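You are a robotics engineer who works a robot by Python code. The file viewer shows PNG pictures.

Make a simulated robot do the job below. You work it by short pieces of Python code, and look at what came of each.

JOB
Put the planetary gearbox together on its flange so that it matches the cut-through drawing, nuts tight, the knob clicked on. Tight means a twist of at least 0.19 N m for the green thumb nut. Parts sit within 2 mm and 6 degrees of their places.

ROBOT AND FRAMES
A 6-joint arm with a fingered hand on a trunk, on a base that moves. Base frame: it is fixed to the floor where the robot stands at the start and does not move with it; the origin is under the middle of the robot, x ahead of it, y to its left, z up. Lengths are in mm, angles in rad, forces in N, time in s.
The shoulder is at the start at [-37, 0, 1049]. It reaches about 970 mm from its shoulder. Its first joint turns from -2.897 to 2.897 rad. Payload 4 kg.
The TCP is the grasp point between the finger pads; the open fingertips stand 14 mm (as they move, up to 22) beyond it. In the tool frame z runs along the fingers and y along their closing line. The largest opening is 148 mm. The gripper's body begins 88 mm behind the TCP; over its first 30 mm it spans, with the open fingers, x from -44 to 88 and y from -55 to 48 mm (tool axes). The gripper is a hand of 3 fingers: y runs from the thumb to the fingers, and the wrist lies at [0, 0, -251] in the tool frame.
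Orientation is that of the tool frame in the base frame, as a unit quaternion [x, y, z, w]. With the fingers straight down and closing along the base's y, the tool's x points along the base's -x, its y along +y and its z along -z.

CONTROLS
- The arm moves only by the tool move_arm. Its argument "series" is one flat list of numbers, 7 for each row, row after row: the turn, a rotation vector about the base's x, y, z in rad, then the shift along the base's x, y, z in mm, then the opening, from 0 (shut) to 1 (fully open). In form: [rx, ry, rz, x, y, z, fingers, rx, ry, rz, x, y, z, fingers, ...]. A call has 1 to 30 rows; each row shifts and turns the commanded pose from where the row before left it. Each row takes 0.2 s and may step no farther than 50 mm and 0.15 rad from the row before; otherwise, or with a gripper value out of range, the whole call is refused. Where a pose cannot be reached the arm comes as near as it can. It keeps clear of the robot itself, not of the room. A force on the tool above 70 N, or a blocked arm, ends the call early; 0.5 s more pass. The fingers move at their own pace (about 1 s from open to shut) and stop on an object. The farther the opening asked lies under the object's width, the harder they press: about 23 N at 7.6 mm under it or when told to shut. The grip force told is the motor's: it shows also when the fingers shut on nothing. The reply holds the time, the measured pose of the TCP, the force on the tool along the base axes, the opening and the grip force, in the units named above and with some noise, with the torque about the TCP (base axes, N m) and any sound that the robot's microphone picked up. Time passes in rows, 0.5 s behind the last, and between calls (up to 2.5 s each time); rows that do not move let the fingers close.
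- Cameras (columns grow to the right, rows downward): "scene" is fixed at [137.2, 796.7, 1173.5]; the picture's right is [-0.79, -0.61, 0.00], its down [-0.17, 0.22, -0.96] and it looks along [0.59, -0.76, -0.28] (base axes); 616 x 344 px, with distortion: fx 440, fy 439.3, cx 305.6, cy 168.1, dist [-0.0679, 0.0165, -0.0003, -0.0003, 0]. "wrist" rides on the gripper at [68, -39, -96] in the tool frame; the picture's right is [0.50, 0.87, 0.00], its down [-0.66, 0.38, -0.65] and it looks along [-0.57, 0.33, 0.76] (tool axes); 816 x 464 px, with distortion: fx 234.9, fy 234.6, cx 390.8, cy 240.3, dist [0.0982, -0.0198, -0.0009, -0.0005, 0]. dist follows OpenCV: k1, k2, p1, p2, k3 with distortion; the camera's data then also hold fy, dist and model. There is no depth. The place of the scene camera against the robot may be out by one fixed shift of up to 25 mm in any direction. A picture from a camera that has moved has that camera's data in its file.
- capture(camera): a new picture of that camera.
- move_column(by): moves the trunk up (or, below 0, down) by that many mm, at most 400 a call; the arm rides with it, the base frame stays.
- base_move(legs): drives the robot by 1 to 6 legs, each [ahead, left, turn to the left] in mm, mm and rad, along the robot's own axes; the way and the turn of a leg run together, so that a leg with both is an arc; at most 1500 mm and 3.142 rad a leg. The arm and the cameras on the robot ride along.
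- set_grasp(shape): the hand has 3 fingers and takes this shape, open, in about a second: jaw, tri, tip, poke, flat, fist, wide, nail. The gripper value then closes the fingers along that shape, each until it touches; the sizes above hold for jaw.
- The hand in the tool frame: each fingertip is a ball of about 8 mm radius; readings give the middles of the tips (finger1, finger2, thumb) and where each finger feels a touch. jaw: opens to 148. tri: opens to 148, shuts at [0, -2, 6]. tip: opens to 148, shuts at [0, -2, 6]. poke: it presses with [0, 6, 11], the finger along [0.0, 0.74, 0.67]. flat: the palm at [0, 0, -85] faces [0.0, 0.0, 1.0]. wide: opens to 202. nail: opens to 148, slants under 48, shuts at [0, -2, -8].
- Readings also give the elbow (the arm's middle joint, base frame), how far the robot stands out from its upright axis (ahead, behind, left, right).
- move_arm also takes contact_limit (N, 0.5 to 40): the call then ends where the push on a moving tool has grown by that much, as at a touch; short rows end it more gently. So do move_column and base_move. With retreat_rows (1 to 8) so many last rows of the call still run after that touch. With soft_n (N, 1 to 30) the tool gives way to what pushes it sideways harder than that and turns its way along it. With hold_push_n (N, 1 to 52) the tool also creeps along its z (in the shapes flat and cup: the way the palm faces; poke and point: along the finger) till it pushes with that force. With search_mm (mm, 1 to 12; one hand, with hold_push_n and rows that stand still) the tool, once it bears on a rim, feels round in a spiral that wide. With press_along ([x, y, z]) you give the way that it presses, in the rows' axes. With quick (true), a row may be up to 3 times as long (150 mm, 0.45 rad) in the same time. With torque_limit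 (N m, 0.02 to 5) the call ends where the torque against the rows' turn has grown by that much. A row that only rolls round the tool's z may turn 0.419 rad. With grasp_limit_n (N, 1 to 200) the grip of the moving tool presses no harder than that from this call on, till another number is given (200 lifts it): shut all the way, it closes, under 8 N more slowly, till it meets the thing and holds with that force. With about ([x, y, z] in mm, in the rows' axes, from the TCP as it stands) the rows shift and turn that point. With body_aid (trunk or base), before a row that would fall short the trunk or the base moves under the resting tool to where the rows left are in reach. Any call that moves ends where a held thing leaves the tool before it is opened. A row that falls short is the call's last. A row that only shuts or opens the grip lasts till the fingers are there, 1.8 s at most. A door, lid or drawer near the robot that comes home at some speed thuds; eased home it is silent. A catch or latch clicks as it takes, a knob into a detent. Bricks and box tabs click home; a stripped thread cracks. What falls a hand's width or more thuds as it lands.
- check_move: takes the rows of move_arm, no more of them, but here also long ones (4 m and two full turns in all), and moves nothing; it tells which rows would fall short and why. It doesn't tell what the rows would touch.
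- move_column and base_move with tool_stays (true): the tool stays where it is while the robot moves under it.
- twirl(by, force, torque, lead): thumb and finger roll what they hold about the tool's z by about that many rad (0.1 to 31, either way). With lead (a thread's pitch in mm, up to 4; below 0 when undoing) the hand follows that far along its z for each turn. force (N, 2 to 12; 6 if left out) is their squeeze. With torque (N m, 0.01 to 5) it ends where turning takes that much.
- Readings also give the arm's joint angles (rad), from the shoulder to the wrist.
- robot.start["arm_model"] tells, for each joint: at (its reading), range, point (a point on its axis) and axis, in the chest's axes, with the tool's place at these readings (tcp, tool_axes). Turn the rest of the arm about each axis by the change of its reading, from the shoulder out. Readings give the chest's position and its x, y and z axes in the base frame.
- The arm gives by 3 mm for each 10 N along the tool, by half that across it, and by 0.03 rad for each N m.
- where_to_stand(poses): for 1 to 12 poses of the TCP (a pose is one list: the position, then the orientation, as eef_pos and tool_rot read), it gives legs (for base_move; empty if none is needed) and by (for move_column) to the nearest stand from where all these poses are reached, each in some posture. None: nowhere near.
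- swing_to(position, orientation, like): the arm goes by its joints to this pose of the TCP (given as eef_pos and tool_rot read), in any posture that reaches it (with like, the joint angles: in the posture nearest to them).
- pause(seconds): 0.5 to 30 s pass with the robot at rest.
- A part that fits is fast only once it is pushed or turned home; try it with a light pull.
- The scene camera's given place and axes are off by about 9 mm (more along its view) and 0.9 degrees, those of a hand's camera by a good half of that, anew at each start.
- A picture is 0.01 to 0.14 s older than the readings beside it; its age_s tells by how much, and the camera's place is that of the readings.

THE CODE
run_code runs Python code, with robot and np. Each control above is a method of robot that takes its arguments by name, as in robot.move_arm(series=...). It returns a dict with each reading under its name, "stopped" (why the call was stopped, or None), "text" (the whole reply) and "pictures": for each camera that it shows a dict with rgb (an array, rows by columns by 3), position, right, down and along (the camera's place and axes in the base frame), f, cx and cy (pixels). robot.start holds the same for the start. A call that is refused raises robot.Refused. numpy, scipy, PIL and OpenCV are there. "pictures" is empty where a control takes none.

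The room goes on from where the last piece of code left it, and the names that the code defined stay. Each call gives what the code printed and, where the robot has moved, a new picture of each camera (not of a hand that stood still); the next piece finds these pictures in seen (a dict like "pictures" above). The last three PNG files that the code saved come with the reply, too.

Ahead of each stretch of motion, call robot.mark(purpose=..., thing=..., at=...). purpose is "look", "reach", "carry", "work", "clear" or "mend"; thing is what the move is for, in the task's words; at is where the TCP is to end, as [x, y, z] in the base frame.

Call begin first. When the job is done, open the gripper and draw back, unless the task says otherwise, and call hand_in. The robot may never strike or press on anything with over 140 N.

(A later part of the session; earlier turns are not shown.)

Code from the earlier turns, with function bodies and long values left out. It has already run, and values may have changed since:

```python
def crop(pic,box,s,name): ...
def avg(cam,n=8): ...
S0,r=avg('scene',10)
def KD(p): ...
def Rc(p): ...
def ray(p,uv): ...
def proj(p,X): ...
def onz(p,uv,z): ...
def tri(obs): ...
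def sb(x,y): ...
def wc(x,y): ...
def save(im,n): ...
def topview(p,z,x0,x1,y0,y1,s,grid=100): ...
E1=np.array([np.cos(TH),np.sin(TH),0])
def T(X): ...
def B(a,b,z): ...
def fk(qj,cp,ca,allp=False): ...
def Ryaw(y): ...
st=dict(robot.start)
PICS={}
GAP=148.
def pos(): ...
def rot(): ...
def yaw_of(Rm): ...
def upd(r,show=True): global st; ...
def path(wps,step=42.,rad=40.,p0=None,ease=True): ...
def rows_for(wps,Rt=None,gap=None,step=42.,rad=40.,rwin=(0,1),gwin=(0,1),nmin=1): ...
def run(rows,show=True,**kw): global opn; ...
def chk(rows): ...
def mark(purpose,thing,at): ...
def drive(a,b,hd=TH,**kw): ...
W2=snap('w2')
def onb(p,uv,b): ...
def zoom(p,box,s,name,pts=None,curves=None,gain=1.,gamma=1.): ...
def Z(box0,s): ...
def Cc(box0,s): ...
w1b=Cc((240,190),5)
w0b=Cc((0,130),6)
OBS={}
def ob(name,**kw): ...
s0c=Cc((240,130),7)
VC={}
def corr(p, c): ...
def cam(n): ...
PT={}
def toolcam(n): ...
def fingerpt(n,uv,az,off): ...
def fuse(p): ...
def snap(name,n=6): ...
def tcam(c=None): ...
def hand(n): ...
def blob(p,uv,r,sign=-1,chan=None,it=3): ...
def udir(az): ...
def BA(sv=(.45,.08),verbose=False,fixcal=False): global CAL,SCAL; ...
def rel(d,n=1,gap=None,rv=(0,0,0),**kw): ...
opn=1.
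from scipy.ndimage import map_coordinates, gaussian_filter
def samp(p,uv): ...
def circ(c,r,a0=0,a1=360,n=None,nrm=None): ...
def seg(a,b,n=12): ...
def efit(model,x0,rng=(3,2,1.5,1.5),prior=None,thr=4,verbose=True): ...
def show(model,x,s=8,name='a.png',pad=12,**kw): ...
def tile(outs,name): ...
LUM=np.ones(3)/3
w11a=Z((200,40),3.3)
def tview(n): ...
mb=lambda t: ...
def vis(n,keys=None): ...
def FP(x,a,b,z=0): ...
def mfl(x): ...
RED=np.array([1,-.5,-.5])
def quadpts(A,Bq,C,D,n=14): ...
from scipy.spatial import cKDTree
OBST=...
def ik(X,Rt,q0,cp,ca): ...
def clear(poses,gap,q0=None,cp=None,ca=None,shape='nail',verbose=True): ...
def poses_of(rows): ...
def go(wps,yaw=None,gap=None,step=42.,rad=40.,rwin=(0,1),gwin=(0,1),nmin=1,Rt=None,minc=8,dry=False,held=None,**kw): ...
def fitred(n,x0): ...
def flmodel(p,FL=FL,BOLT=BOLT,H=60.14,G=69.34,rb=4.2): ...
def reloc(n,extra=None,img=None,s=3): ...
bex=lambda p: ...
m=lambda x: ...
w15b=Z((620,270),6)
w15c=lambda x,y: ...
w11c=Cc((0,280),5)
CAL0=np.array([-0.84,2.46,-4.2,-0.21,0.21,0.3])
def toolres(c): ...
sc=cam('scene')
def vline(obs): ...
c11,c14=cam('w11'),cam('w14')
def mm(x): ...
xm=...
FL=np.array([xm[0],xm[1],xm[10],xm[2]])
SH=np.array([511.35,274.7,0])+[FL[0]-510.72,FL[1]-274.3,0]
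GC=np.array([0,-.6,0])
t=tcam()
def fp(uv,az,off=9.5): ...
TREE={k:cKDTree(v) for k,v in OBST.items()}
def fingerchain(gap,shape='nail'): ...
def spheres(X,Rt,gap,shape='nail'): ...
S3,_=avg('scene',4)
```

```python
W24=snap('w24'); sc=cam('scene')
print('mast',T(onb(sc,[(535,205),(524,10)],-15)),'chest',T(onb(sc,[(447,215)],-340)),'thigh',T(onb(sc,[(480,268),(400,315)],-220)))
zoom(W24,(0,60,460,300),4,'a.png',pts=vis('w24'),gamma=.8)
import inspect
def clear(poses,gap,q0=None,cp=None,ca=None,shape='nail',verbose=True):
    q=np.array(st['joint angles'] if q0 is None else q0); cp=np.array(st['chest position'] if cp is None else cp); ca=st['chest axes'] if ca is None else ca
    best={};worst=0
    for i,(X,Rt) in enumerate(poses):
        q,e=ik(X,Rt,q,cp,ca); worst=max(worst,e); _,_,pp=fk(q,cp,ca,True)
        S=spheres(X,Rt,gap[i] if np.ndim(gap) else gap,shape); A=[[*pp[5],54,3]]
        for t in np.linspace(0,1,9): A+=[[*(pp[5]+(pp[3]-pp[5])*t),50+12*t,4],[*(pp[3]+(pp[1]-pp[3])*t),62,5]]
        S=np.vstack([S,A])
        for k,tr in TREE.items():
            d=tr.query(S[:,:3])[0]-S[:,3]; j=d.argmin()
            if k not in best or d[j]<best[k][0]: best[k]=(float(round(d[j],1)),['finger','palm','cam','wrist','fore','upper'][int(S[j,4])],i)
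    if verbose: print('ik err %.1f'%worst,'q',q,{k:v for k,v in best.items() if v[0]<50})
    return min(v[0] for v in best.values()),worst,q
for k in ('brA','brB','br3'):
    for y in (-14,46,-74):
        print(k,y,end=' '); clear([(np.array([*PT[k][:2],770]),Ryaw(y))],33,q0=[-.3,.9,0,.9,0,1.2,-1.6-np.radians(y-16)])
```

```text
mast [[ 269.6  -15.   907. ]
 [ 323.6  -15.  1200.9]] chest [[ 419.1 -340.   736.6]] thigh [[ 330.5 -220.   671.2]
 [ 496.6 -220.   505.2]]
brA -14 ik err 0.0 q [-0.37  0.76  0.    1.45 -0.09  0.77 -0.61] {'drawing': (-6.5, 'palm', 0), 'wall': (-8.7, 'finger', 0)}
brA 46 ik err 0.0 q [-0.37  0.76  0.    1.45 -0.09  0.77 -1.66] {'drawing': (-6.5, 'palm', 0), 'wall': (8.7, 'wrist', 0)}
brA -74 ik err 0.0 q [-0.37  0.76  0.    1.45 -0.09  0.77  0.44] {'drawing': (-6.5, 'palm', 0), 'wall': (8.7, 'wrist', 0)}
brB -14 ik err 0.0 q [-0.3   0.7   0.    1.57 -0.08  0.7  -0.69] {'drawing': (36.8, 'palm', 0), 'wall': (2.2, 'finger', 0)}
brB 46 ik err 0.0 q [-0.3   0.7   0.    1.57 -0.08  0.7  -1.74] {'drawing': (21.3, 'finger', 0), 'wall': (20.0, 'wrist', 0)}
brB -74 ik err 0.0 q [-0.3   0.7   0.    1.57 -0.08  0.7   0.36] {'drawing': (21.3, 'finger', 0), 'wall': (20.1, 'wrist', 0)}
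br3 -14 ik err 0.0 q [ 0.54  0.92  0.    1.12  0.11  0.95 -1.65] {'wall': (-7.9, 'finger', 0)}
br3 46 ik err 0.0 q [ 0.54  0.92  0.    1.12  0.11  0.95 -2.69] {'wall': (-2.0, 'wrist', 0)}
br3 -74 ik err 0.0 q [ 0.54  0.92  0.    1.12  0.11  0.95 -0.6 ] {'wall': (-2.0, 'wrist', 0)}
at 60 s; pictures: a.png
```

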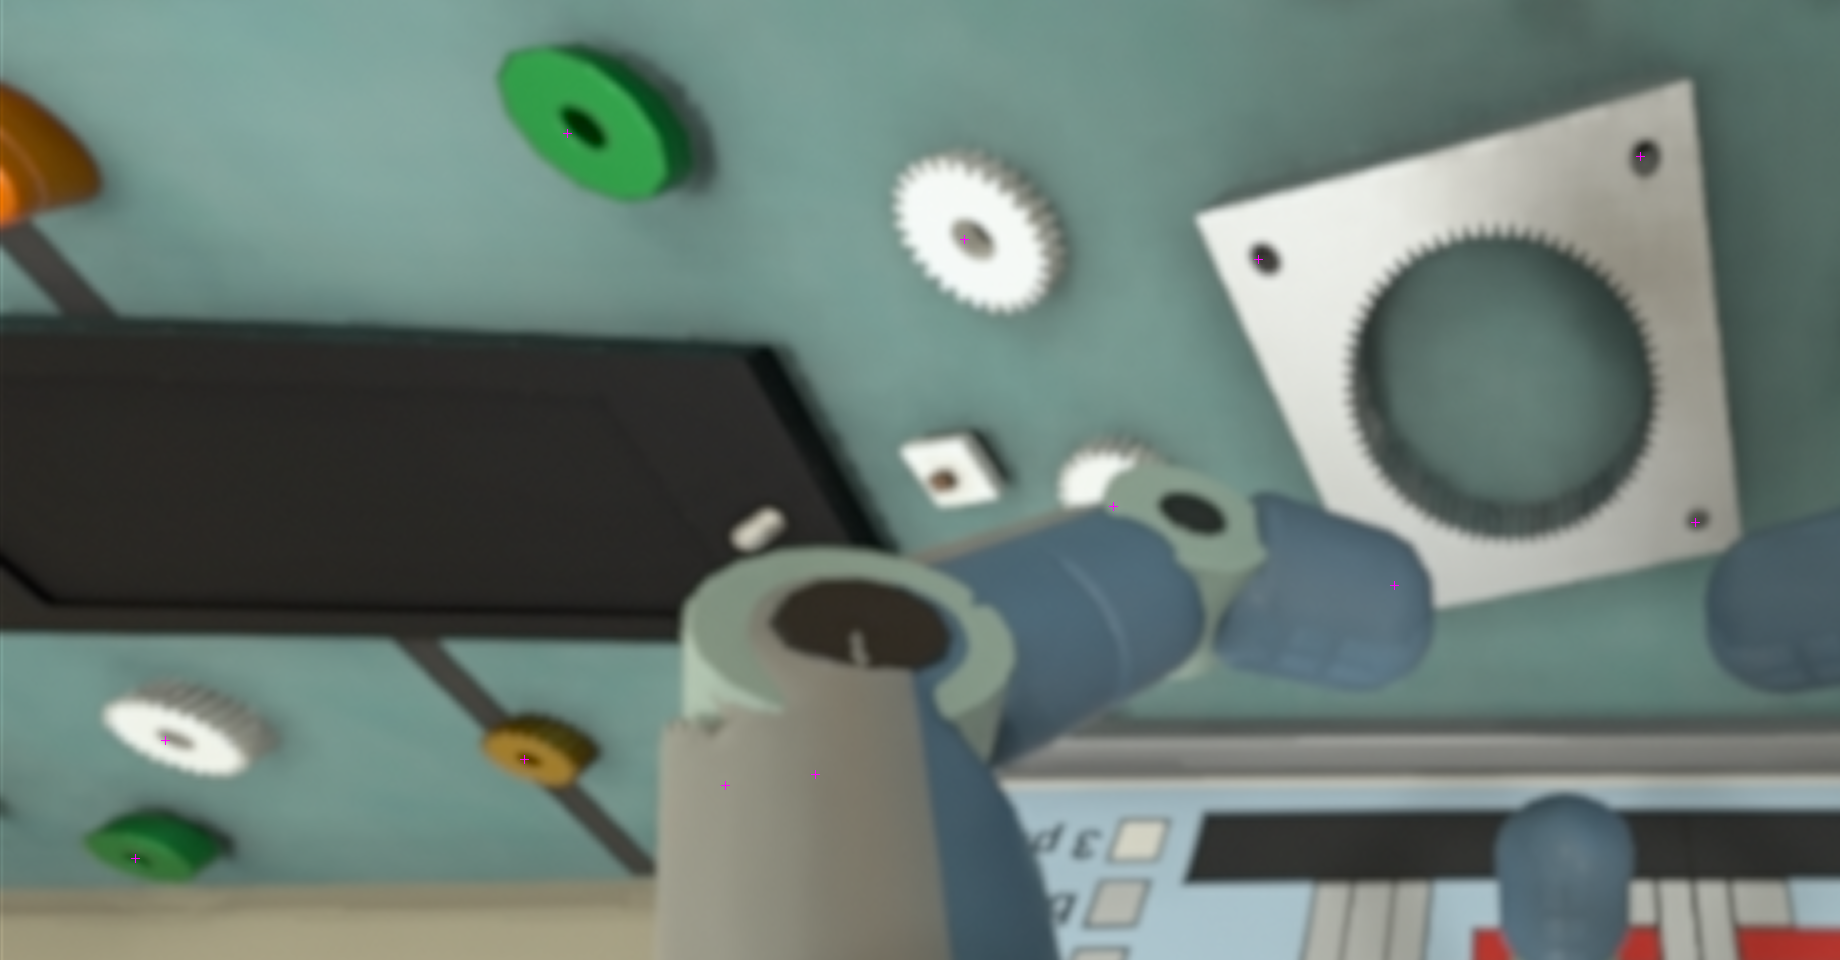

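```python
w24a=Z((0,60),4)
ob('nutB',w24=w24a(584,127)); ob('wp1',w24=w24a(972,240)); ob('wp3',w24=w24a(175,741)); ob('brB',w24=w24a(531,761)); ob('nutC',w24=w24a(140,860))
ob('r1h2',w24=w24a(1265,258)); ob('r1h3',w24=w24a(1645,157)); ob('r1h4',w24=w24a(1698,520))
ob('trFR',w11=w11c(311,117),w15=w15b(243,403)); ob('trBR',w11=w11c(549,273),w15=w15b(292,460),scene=sb(581,271)); ob('trFL',w24=w24a(762,349),scene=sb(508,465)); ob('trBL',scene=sb(348,437),w20=(281,334.5))
ob('trP',w24=w24a(745,538),scene=sb(443,412))
BA()
for k in ('trFR','trBR','trFL','trBL','trP','brB','wp3','nutB','nutC','wp1','r1h1','r1h2','r1h3','r1h4'): print(k,PT[k],T(PT[k]))
print('tray back',T(onz(cam('w24'),[w24a(0,632),w24a(670,638)],PT['trBR'][2])))
```

```text
CAL [-0.84  2.46 -4.2  -0.21  0.21  0.3 ] sd [0. 0. 0. 0. 0. 0.] SCAL [-7.3   2.93 19.73 -0.8  -0.46 -0.2 ] rms 1.2703699315035089 tool [ 0.   -0.    0.    0.01 -0.04 -0.03]
  big ('bp1', 'w3') [-0.13  1.07]
  big ('drBR', 'scene') [-0.27 -1.01]
  big ('trFR', 'w11') [ 0.02 25.53]
trFR [860.91 -84.07 786.4 ] [ 804.4 -318.1  786.4]
trBR [874.91 -41.94 781.71] [ 829.5 -281.5  781.7]
trFL [730.08 172.35 786.96] [749.3 -35.6 787. ]
trBL [812.79 185.   781.27] [832.3 -46.2 781.3]
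trP [775.59 163.5  795.93] [790.6 -56.6 795.9]
brB [892.16  75.56 778.98] [ 878.4 -173.3  779. ]
wp3 [908.37 -10.94 779.24] [ 870.2 -260.9  779.2]
nutB [696.17 150.07 782.71] [710.6 -47.6 782.7]
nutC [968.24 -44.78 781.33] [ 918.4 -309.9  781.3]
wp1 [696.18 213.34 779.66] [728.   13.2 779.7]
r1h1 [748.19 312.6  790.14] [805.4  94.3 790.1]
r1h2 [677.38 273.68 790.87] [726.6  76.4 790.9]
r1h3 [638.35 343.2  790.77] [708.2 154.  790.8]
r1h4 [708.21 382.53 790.67] [786.2 172.5 790.7]
tray back [[ 829.9 -265.5  781.7]
 [ 830.5 -105.6  781.7]]
at 60 s; pictures: none, as the robot has not moved
```

```python
del OBS['trFR']; PT.pop('trFR')
OBST['tray']=quadpts(B(751,-281,781.5),B(751,-46,781.5),B(830,-46,781.5),B(830,-281,781.5),35); TREE['tray']=cKDTree(OBST['tray'])
X=PT['brB']
clear([(np.array([X[0],X[1],770]),Ryaw(1))],31,q0=[-.3,.7,0,1.5,0,.7,-1])
go([B(800,-130,885),B(868,-173,840),[X[0]-1,X[1],803]],yaw=1,gap=32,rad=60,minc=2)
W25=snap('w25'); zoom(W25,(250,120,620,330),4.5,'a.png',pts=vis('w25'),gamma=.8)
```

```text
ik err 0.0 q [-0.3   0.7   0.    1.57 -0.08  0.7  -0.95] {'drawing': (36.4, 'palm', 0), 'wall': (4.4, 'finger', 0), 'tray': (7.4, 'finger', 0)}
ik err 0.0 q [-0.3   0.64  0.    1.58 -0.08  0.76 -0.95] {'card': (46.0, 'cam', 5), 'drawing': (34.2, 'finger', 7), 'wall': (5.1, 'finger', 11), 'tray': (30.4, 'finger', 11)}
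t62.7 pos [891.2, 76.1, 802.6] T [ 877.7 -172.5  802.6] yaw 1.1 tilt [0.11 0.12] F [-0.2, -0.2, 0.2] M [0.0, 0.03, 0.02] gap 31.9 grip 0.0 stop None
   > joints allow a turn about the tool's z of: [3.84, -1.92]
at 63 s; pictures: scene, wrist, a.png
```

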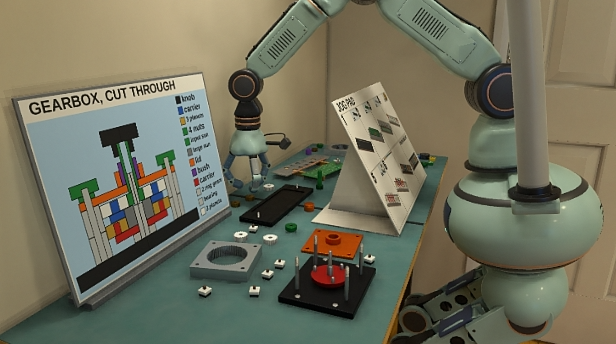

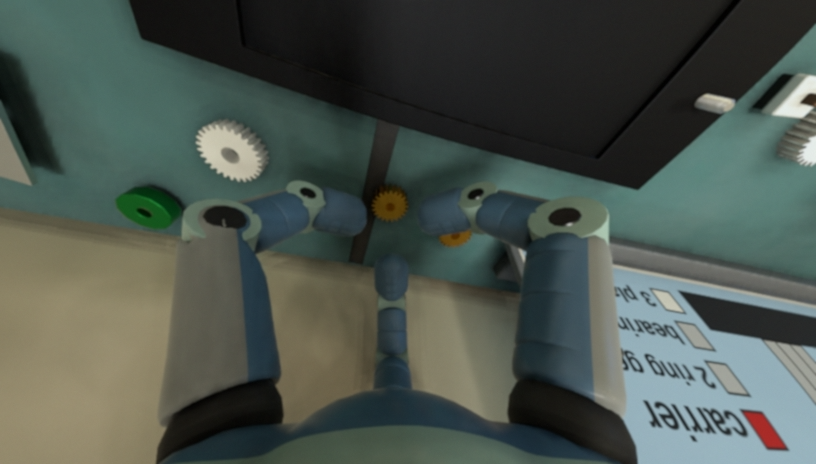

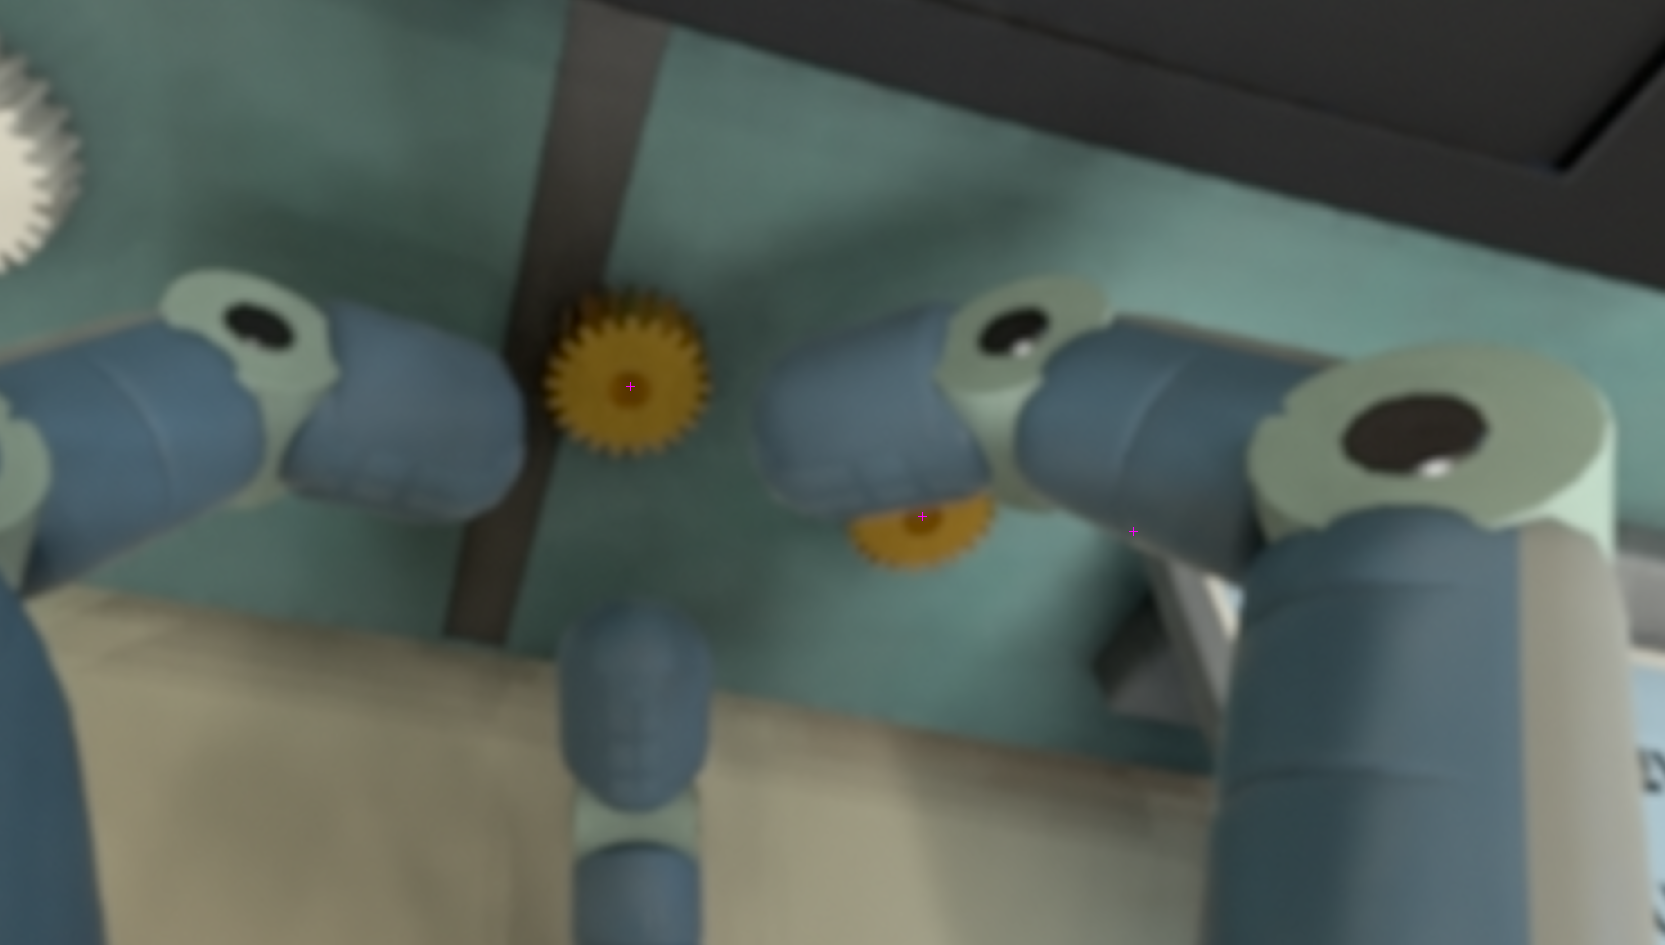

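```python
YEL=np.array([.7,.3,-1.])
def blurred(p,s):
    q=dict(p); q['lin']=gaussian_filter(p['rgbf'],(s,s,0)); return q
def fitgear(c,x0,Rp,rb,w,sg=1,arcs=((0,360),),prior=(3,3,.5),img=None,tilt=False,wb=None):
    cb=blurred(c,1.3); nr=(lambda x:x[3:5]) if tilt else (lambda x:None)
    m=lambda x:[(cb,circ(x[:3],Rp,a0,a1,nrm=nr(x)),-sg*w) for a0,a1 in arcs]+[(c,circ(x[:3],rb,n=40,nrm=nr(x)),sg*(w if wb is None else wb))]
    x=efit(m,x0,rng=(3,2,1.5),prior=prior,thr=1.5)
    im=show(m,x,10,img,gamma=.7); return x,im
def pick(X,h,Rt,zt,gap=None,limit=4,push=2.5,touch=True):
    d=X-(h+Rt@GC); dz=zt-h[2]; print('correct',d[:2],'down',dz); g=opn if gap is None else gap/GAP
    n=max(2,int(np.ceil((abs(dz)-5)/11))); rows=[[0,0,0,*(d[:2]*([.75,.25]+[0]*9)[i]),(dz+5)/n,g] for i in range(n)]
    if touch: 
        run(rows+[[0,0,0,0,0,-z_,g] for z_ in (2,1.5,1.2,1.2,1.2,1.2)],contact_limit=2.)
        r=run([[0,0,0,0,0,0,0]]*3,grasp_limit_n=limit,hold_push_n=push)
    else:
        r=run(rows+[[0,0,0,0,0,-z_,g] for z_ in (3,2)],contact_limit=2.)
        if r['stopped']: return r
        r=run([[0,0,0,0,0,0,0]]*2,grasp_limit_n=limit)
    print(st['fingertips']); return r
c=cam('w25'); xg,_=fitgear(c,[*onz(c,(389.6,206.5),779.3)[0]],10.5,3,YEL,img='a.png',wb=LUM); h,Rt=hand('w25')
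pick(xg[:3],h,Rt,769.5,gap=31)
snap('w26',4); zoom(PICS['w26'],(330,180,460,290),8,'b.png',gamma=.7)
```

```text
fit [892.34  75.37 779.49] n [54, 40] med px 0.17
correct [ 0.97 -0.07] down -33.69121768833702
t65.5 pos [892.4, 75.4, 769.0] T [ 878.6 -173.5  769. ] yaw 1.1 tilt [0.11 0.12] F [-0.1, -0.1, 1.3] M [-0.02, 0.01, 0.03] gap 31.3 grip 0.0 stop stopped in row 9: the force on the tool changed by as much as was asked; the commanded pose now lies on the row's line, as far along as the tool got
   > touch: [-, -, [-0.5, -23.3, -0.2]]
   > joints allow a turn about the tool's z of: [3.84, -1.92]
   > stopped in row 9: the force on the tool changed by as much as was asked; the commanded pose now lies on the row's line, as far along as the tool got
t66.9 pos [890.9, 76.0, 768.6] T [ 877.3 -172.5  768.6] yaw 1.1 tilt [0.11 0.12] F [0.4, -0.1, 0.9] M [-0.05, 0.02, -0.02] gap 18.6 grip 4.1 stop None
   > mean force: [0.0, 0.05, 1.32]
   > touch: [[10.1, 4.3, -8.5], [-8.2, 4.2, -9.3], [-0.1, -11.5, -6.9]]
   > joints allow a turn about the tool's z of: [3.84, -1.92]
[[13.9, 8.0, -8.8], [-13.9, 8.3, -9.3], [-0.3, -16.8, -9.3]]
at 67 s; pictures: scene, wrist, a.png, b.png
```

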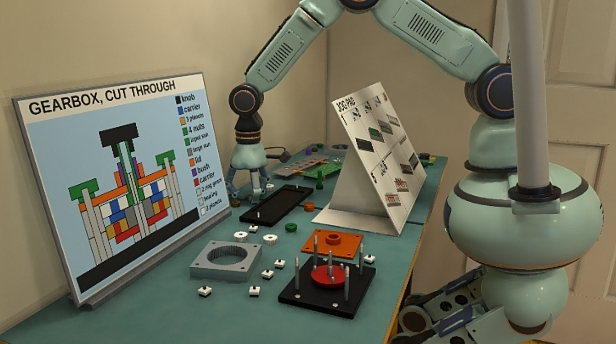

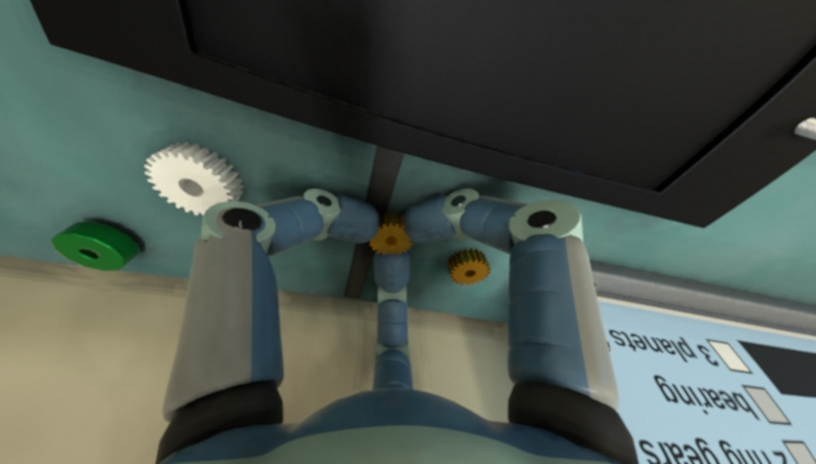

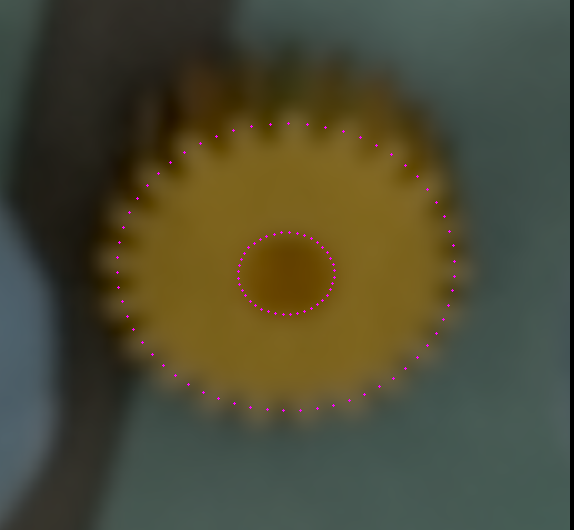

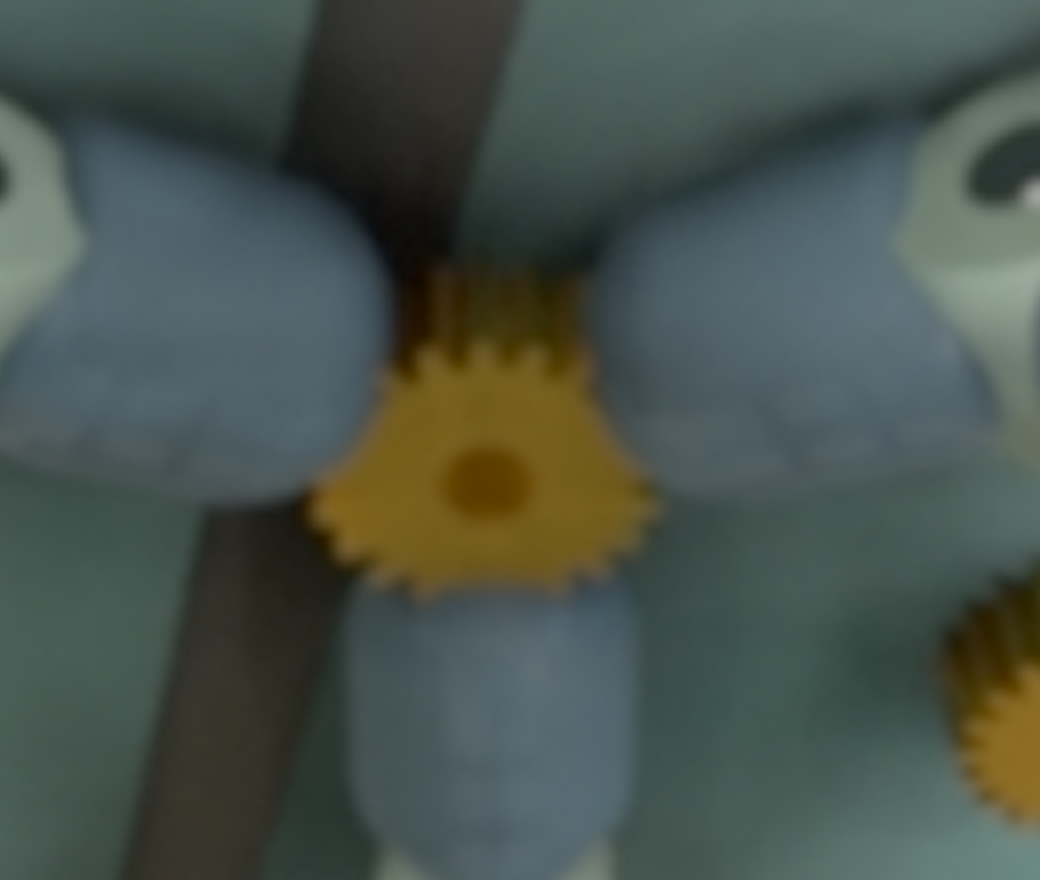

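```python
h,Rt=reloc('w23'); c=cam('w23')
m=lambda x:[(c,circ(x[:3],30.25,-60,120),-RED),(c,circ(x[:3],30.25,150,240),-RED),(c,circ(x[:3],30.25,260,300),-RED)]
xr=efit(m,[*SH[:2],795],prior=[.3,.3,5])
NRED=np.array([-.5,.75,.75])
def pinmodel(c,x,Rp,rp,ks): return [(c,circ(np.array([x[0],x[1],x[3]])+Rp*udir(x[2]+120*k),rp,n=24),-NRED) for k in ks]
m=lambda x:pinmodel(c,[xr[0],xr[1],x[0],x[1]],25.5,2.3,(1,2))
xp=efit(m,[16,804],rng=(2,1.5)); show(m,xp,10,'a.png',gamma=.7)
ZR=xr[2]; CY=xp[0]; PINS=[np.array([xr[0],xr[1],ZR])+25.5*udir(CY+120*k) for k in range(3)]; print(PINS)
def cyl(c,r,z0,z1,dz=1.5,n=24,cap=True):
    P=[[c[0]+r*np.cos(t),c[1]+r*np.sin(t),z] for t in np.linspace(0,6.283,n,endpoint=False) for z in np.r_[np.arange(z0,z1,dz),z1]]
    if cap: P+=[[c[0]+rr*np.cos(t),c[1]+rr*np.sin(t),z1] for t in np.linspace(0,6.283,n,endpoint=False) for rr in np.arange(0,r,1.5)]
    return np.array(P)
def addob(k,P): OBST[k]=P; TREE[k]=cKDTree(P)
addob('shaft',np.vstack([cyl(SH,4.8,781,810.5),cyl(SH,3,810,836)]))
def handclear(X,Rt,gap,keys,shape='nail',extra=None):
    S=spheres(X,Rt,gap,shape); out={k:round(float((TREE[k].query(S[:,:3])[0]-S[:,3]).min()),1) for k in keys}
    if extra is not None: out['x']=round(float((cKDTree(extra).query(S[:,:3])[0]-S[:,3]).min()),1)
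    return out
for k in range(3):
    oth=np.vstack([cyl(PINS[j],10.5,ZR,ZR+10) for j in range(3) if j!=k])
    for y in (-44,-34,-24,-19,-14,-9,-4,6,16):
        print(k,y,[handclear(PINS[k]+[0,0,0],Ryaw(y),g,('studs','shaft'),extra=oth) for g in (19,26)])
```

```text
fit [-1.18  0.31 -1.   -0.05 -0.01 -0.04] n [26, 26, 36, 13, 18, 18, 15] med px 0.11
hand [510.24 274.66 832.49] reading [510.1 276.  831.2] yaw -14.16 tilt [-0.04  0.02]
fit [509.56 274.53 795.36] n [28, 15, 8] med px 0.10
fit [ 15.7  804.22] n [24, 24] med px 0.39
[array([534.11, 281.43, 795.36]), array([491.31, 292.34, 795.36]), array([503.27, 249.82, 795.36])]
0 -44 [{'studs': 1.4, 'shaft': -2.1, 'x': -6.0}, {'studs': 1.4, 'shaft': -2.1, 'x': -7.2}]
0 -34 [{'studs': 8.1, 'shaft': 1.5, 'x': -5.3}, {'studs': 6.4, 'shaft': 1.7, 'x': -6.5}]
0 -24 [{'studs': 14.2, 'shaft': 4.8, 'x': -2.4}, {'studs': 14.2, 'shaft': 5.6, 'x': -3.0}]
0 -19 [{'studs': 16.9, 'shaft': 6.4, 'x': 0.2}, {'studs': 16.9, 'shaft': 7.4, 'x': -0.4}]
0 -14 [{'studs': 19.4, 'shaft': 8.0, 'x': 2.6}, {'studs': 19.4, 'shaft': 9.3, 'x': 2.1}]
0 -9 [{'studs': 17.1, 'shaft': 6.6, 'x': -0.1}, {'studs': 17.1, 'shaft': 7.6, 'x': -0.8}]
0 -4 [{'studs': 14.4, 'shaft': 5.0, 'x': -2.6}, {'studs': 14.4, 'shaft': 5.8, 'x': -3.4}]
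0 6 [{'studs': 8.3, 'shaft': 1.7, 'x': -5.4}, {'studs': 6.6, 'shaft': 2.0, 'x': -6.6}]
0 16 [{'studs': 1.6, 'shaft': -2.0, 'x': -6.0}, {'studs': 1.6, 'shaft': -1.9, 'x': -7.2}]
1 -44 [{'studs': 14.4, 'shaft': -1.7, 'x': -6.0}, {'studs': 14.9, 'shaft': -1.7, 'x': -7.2}]
1 -34 [{'studs': 10.9, 'shaft': 1.9, 'x': -5.3}, {'studs': 11.0, 'shaft': 2.2, 'x': -6.5}]
1 -24 [{'studs': 6.8, 'shaft': 5.2, 'x': -2.4}, {'studs': 6.8, 'shaft': 6.0, 'x': -3.0}]
1 -19 [{'studs': 3.3, 'shaft': 6.9, 'x': 0.2}, {'studs': 2.2, 'shaft': 7.9, 'x': -0.4}]
1 -14 [{'studs': -0.5, 'shaft': 8.2, 'x': 2.6}, {'studs': -1.9, 'shaft': 9.4, 'x': 2.1}]
1 -9 [{'studs': -2.5, 'shaft': 6.6, 'x': -0.1}, {'studs': -4.5, 'shaft': 7.5, 'x': -0.8}]
1 -4 [{'studs': -4.6, 'shaft': 4.9, 'x': -2.6}, {'studs': -4.6, 'shaft': 5.6, 'x': -3.4}]
1 6 [{'studs': -9.3, 'shaft': 1.6, 'x': -5.4}, {'studs': -9.2, 'shaft': 1.8, 'x': -6.6}]
1 16 [{'studs': -8.9, 'shaft': -2.0, 'x': -6.0}, {'studs': -9.6, 'shaft': -2.1, 'x': -7.2}]
2 -44 [{'studs': -9.4, 'shaft': -1.9, 'x': -6.0}, {'studs': -9.3, 'shaft': -1.8, 'x': -7.2}]
2 -34 [{'studs': -9.7, 'shaft': 1.7, 'x': -5.3}, {'studs': -9.7, 'shaft': 2.1, 'x': -6.5}]
2 -24 [{'studs': -4.3, 'shaft': 5.0, 'x': -2.4}, {'studs': -4.4, 'shaft': 5.8, 'x': -3.0}]
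2 -19 [{'studs': -3.3, 'shaft': 6.7, 'x': 0.2}, {'studs': -5.3, 'shaft': 7.7, 'x': -0.4}]
2 -14 [{'studs': -1.3, 'shaft': 7.8, 'x': 2.6}, {'studs': -2.8, 'shaft': 9.0, 'x': 2.1}]
2 -9 [{'studs': 2.5, 'shaft': 6.2, 'x': -0.1}, {'studs': 1.5, 'shaft': 7.2, 'x': -0.8}]
2 -4 [{'studs': 6.1, 'shaft': 4.6, 'x': -2.6}, {'studs': 6.1, 'shaft': 5.3, 'x': -3.4}]
2 6 [{'studs': 10.4, 'shaft': 1.3, 'x': -5.4}, {'studs': 10.4, 'shaft': 1.5, 'x': -6.6}]
2 16 [{'studs': 13.9, 'shaft': -2.4, 'x': -6.0}, {'studs': 14.3, 'shaft': -2.4, 'x': -7.2}]
at 67 s; pictures: a.png
```

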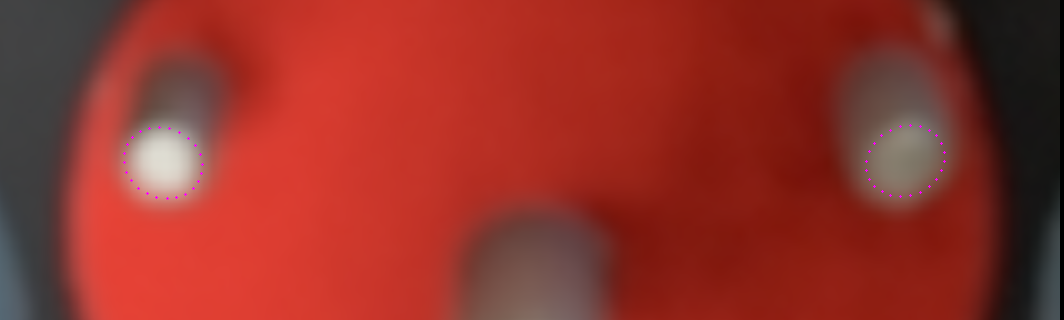

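```python
def fitheld(n,x0,Rp,w,rb=3,sg=1,wb=None):
    t=tview(n); return fitgear(t,x0,Rp,rb,w,sg,arcs=((-50,-10),(72,108),(192,228)),prior=(1,1,4),wb=wb)
x0,i0=fitheld('w26',[0,-.6,-10],10.5,-YEL,wb=-LUM)
mark('carry','brass planet',PINS[1])
P1=PINS[1]
go([pos()+[0,0,40],B(820,-90,860),B(640,90,880),[P1[0],P1[1],872],[P1[0],P1[1],816]],yaw=-26,rad=45,minc=2,rwin=(.15,.8))
snap('w27'); h,Rt=reloc('w27',None,'b.png')
x1,i1=fitheld('w27',x0,10.5,-YEL,wb=-LUM); tile([i0,i1],'a.png')
zoom(PICS['w27'],(300,130,480,300),7,'c.png',gamma=.7,pts=proj(cam('w27'),[p+[0,0,9] for p in PINS]))
```

```text
fit [  1.26  -1.41 -11.25] n [8, 8, 8, 40] med px 0.13
ik err 0.0 q [-1.17  0.65  0.    1.71 -0.25  0.72  0.52] {'drawing': (3.8, 'finger', 3), 'wall': (9.1, 'finger', 0), 'studs': (7.7, 'finger', 15), 'tray': (16.3, 'finger', 0), 'shaft': (6.4, 'finger', 15)}
t70.5 pos [491.6, 292.4, 814.1] T [553.2 145.6 814.1] yaw -26.1 tilt [-0.03 -0.11] F [-0.4, -0.2, -0.4] M [0.04, -0.03, 0.01] gap 17.2 grip 4.0 stop None
   > touch: [[8.9, 4.5, -7.4], [-8.6, 4.9, -8.0], [0.5, -11.2, -8.6]]
   > joints allow a turn about the tool's z of: [2.443, -3.491]
fit [-0.87  0.18 -0.56  0.03 -0.03 -0.09] n [23, 23, 25, 18, 9, 13, 18] med px 0.11
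hand [492.01 291.88 814.65] reading [491.6 292.4 814.1] yaw -26.06 tilt [-0.03 -0.2 ]
fit [-0.55 -0.24 -7.97] n [8, 8, 2, 40] med px 0.16
at 71 s; pictures: scene, wrist, b.png, a.png, c.png
```

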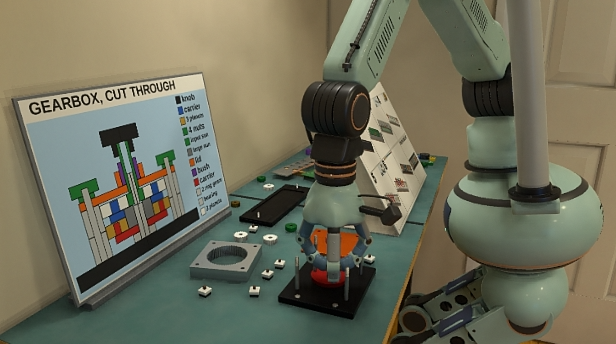

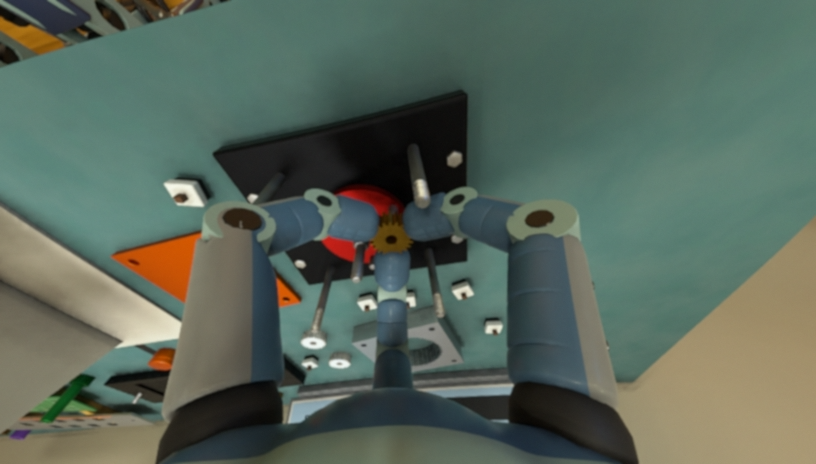

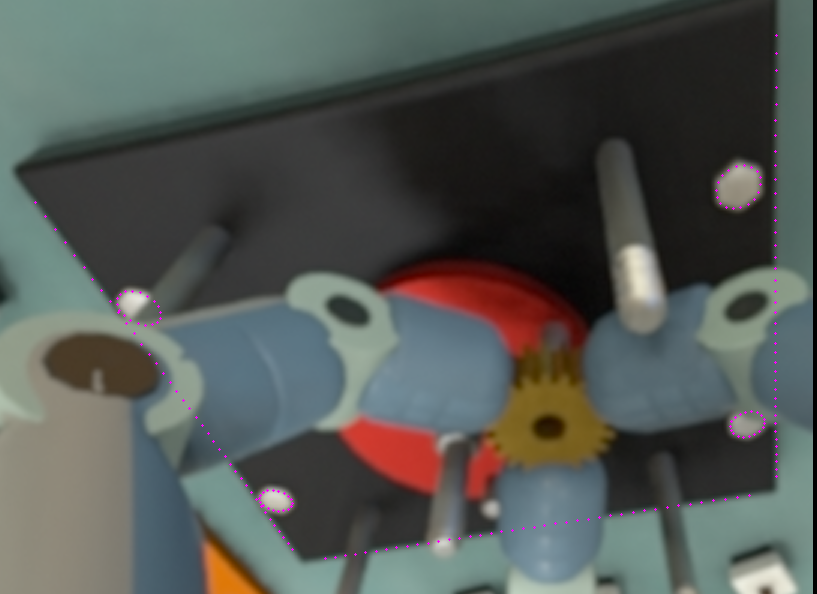

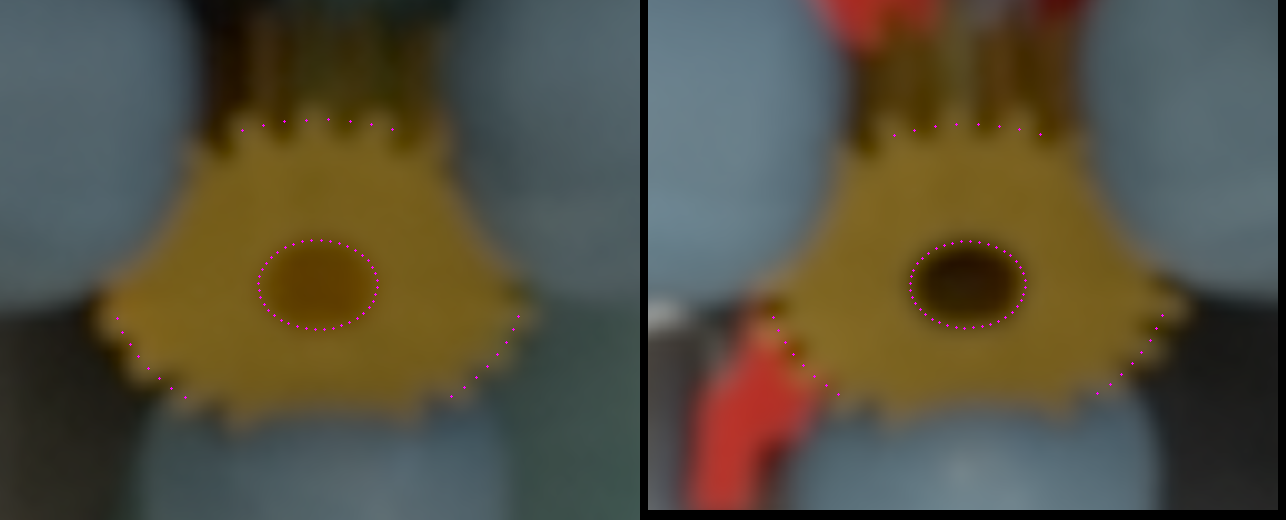

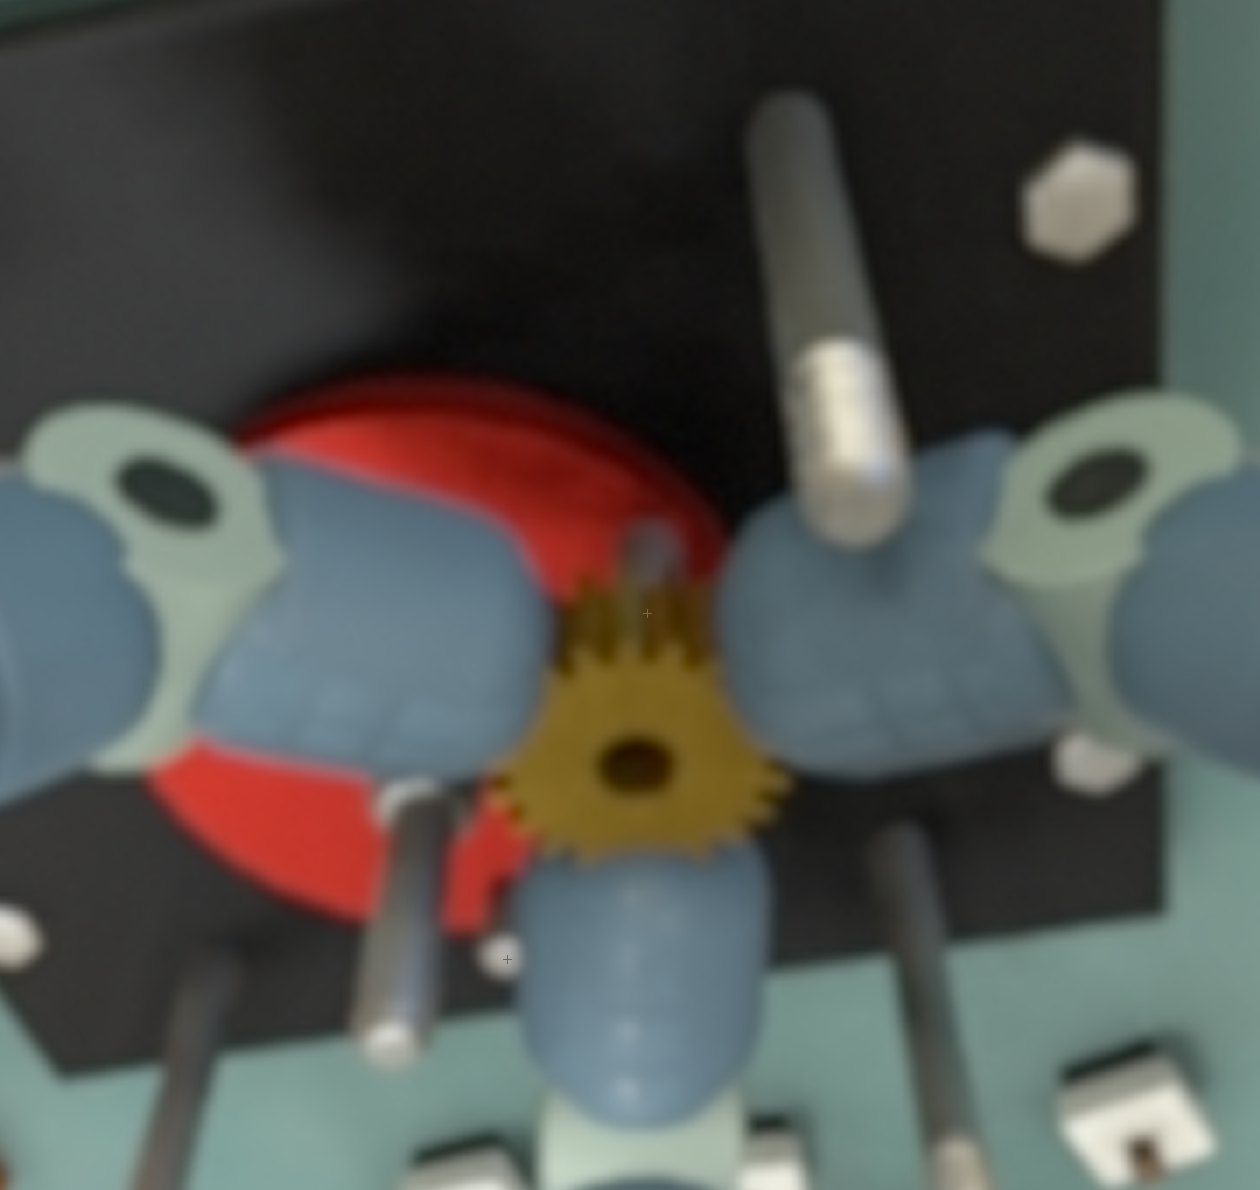

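```python
c=cam('w27'); t=tcam()
b0=onz(t,proj(t,x0[:3]),-10.3)[0]; b1=onz(t,proj(t,x1[:3]),-10.1)[0]; print(b0,b1)
m=lambda x:[(c,circ([x[0],x[1],ZR],2.8,110,270,n=20),-NRED)]
xq=efit(m,P1[:2],rng=(2,1.5),thr=2); show(m,xq,14,'a.png',gamma=.6)
print('pin',P1,xq,'far pin',onz(c,(300+500/7,130+957/7),804.3),PINS[0])
bore=h+Rt@(b1+[0,0,10]); print('bore bottom',bore,'d',P1[:2]-bore[:2],xq-bore[:2])
```

```text
[  0.54  -0.99 -10.3 ] [  1.04  -1.17 -10.1 ]
fit [490.96 292.43] n [20] med px 0.15
pin [491.31 292.34 795.36] [490.96 292.43] far pin [[533.98 280.73 804.3 ]] [534.11 281.43 795.36]
bore bottom [490.57 291.28 814.75] d [0.74 1.05] [0.39 1.15]
at 71 s; pictures: a.png
```

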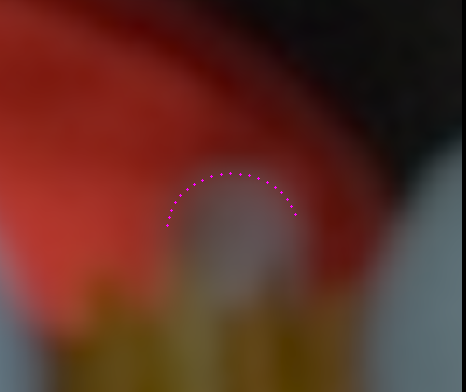

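```python
run([[0,0,0,.45,1.0,-3,0],[0,0,0,0,0,-3,0],[0,0,0,0,0,-2,0]]+[[0,0,0,0,0,-1.2,0]]*4+[[0,0,0,0,0,-2,0]]*2+[[0,0,0,0,0,-1.2,0]]*4,contact_limit=1.8)
snap('w28',4); h,Rt=reloc('w28'); zoom(PICS['w28'],(320,160,460,290),8,'c.png',gamma=.7)
```

```text
t73.5 pos [490.9, 292.7, 794.6] T [552.6 146.1 794.6] yaw -26.1 tilt [-0.11  0.03] F [0.8, 0.7, 0.3] M [0.01, -0.01, -0.01] gap 17.2 grip 3.6 stop None
   > touch: [[9.2, 3.9, -8.7], [-9.2, 5.4, -8.0], [-0.5, -11.5, -8.7]]
   > joints allow a turn about the tool's z of: [2.443, -3.491]
fit [-0.54  0.7   0.24  0.01 -0.07 -0.1 ] n [17, 26, 29, 18, 0, 18, 18] med px 0.10
hand [491.62 292.14 795.21] reading [490.9 292.7 794.6] yaw -26.05 tilt [-0.09 -0.12]
at 74 s; pictures: scene, wrist, c.png
```

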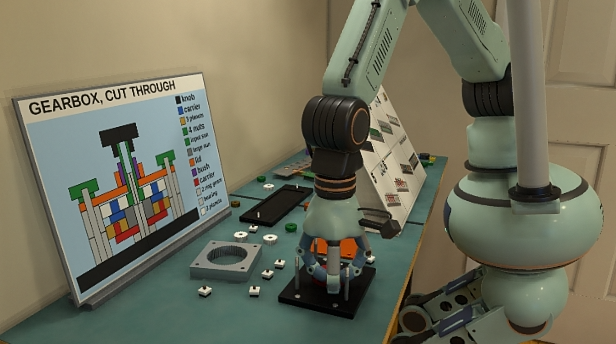

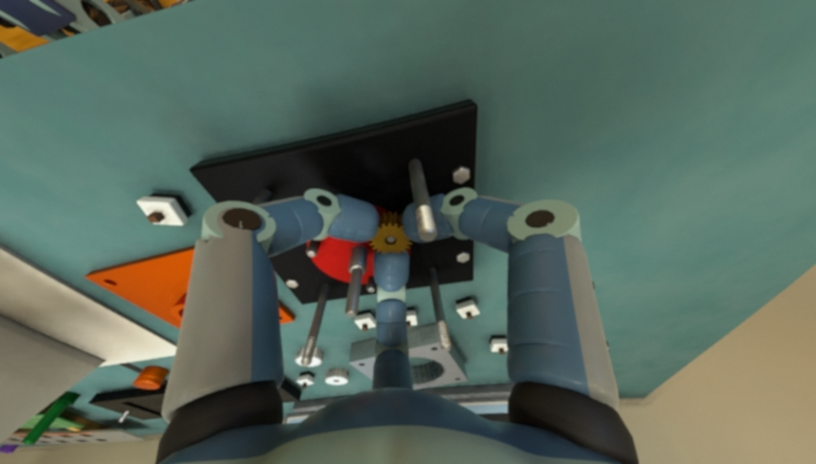

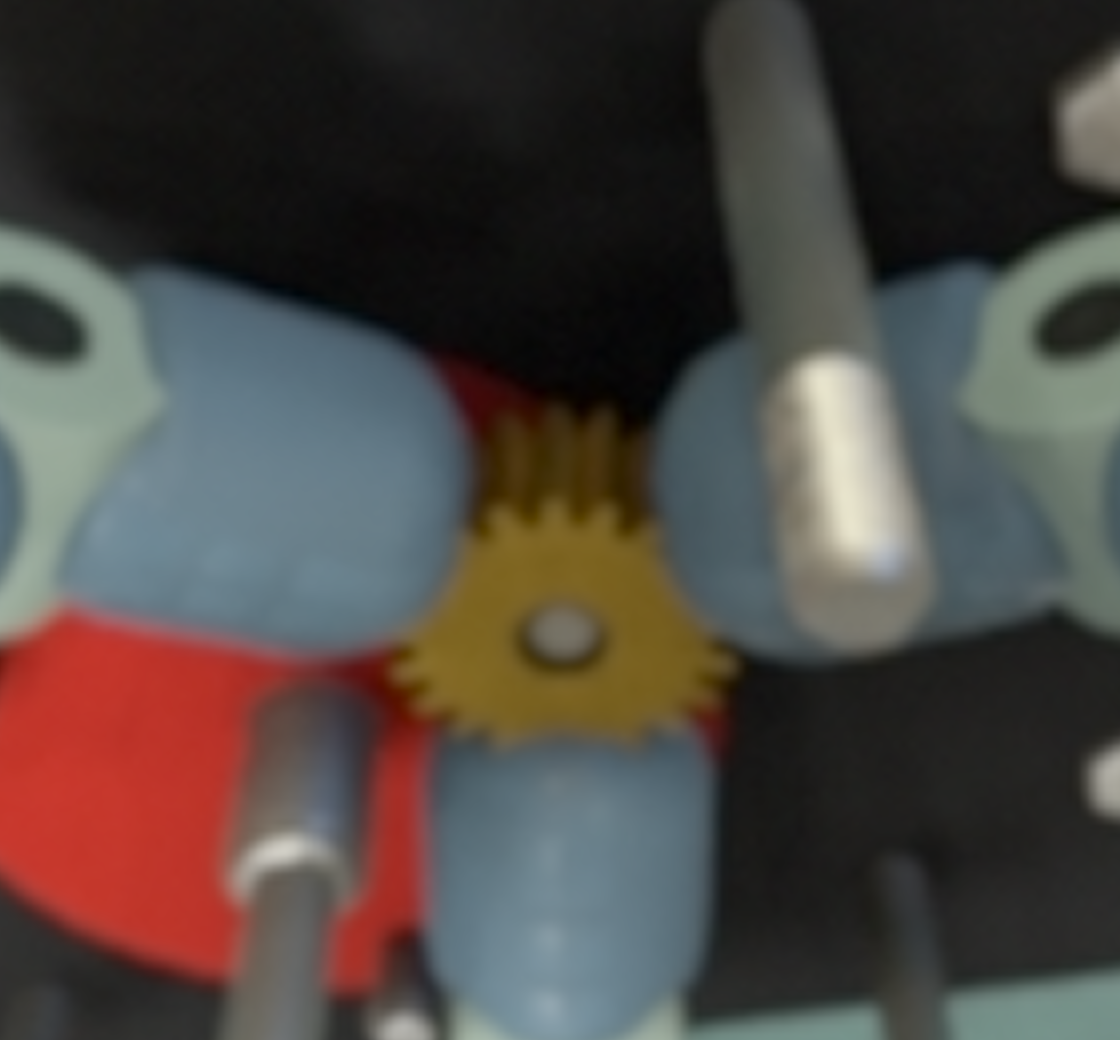

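```python
mark('clear','brass planet',pos()+[0,0,45])
run([[0,0,0,0,0,.5,27/GAP],[0,0,0,0,0,2,27/GAP]]+[[0,0,0,0,0,z_,27/GAP] for z_ in (8,14,14,8)])
snap('w29'); h,Rt=reloc('w29'); c=cam('w29')
zoom(PICS['w29'],(300,130,480,260),7,'c.png',gamma=.7,pts=proj(c,[p+[0,0,9] for p in PINS]))
c=cam('w26'); xA,_=fitgear(c,[*onz(c,(470.3,273),779.3)[0]],10.5,3,YEL,wb=LUM); print(T(xA))
def onboard(c,uv,off=0):
    n=E1-np.array([0,0,52/307.]); d=ray(c,uv); t=((B(883+off,0,780)-c['position'])@n)/(d@n); return T(c['position']+d*t[:,None])
w25a=Z((250,120),4.5)
print(onboard(cam('w25'),[w25a(1195,560),w25a(1232,650)]),onboard(cam('w25'),[w25a(1143,555),w25a(1215,745)],8))
print(onboard(cam('w24'),[(162,327),(80,460)]),onboard(cam('w2'),[(607,270),(711,408)]),onboard(cam('scene'),[(202,72),(229,205)]))
zoom(PICS['w24'],(60,300,180,464),5,'a.png')
```

```text
t75.7 pos [492.7, 293.0, 839.3] T [554.4 145.8 839.3] yaw -26.1 tilt [-0.11  0.03] F [0.1, 0.3, 0.0] M [0.0, 0.02, 0.04] gap 26.4 grip 0.1 stop None
   > joints allow a turn about the tool's z of: [2.443, -3.491]
fit [-0.64  0.67 -0.61 -0.06 -0.01 -0.03] n [19, 26, 31, 18, 9, 0, 18] med px 0.11
hand [492.17 292.79 840.68] reading [492.7 293.  839.3] yaw -26.08 tilt [-0.06  0.01]
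fit [889.91 128.25 778.05] n [58, 40] med px 0.29
[ 890.8 -122.   778.1]
[[883.7 -84.4 784.4]
 [886.4 -84.2 800.2]] [[890.4 -85.3 776.4]
 [896.  -84.8 809.6]]
[[898.3 -89.8 870.3]
 [914.2 -88.3 964.2]] [[ 889.9  -96.9  820.9]
 [ 934.9  -90.4 1086.7]] [[ 934.7  -88.7 1085.2]
 [ 884.   -88.4  785.8]]
at 76 s; pictures: scene, wrist, c.png, a.png
```

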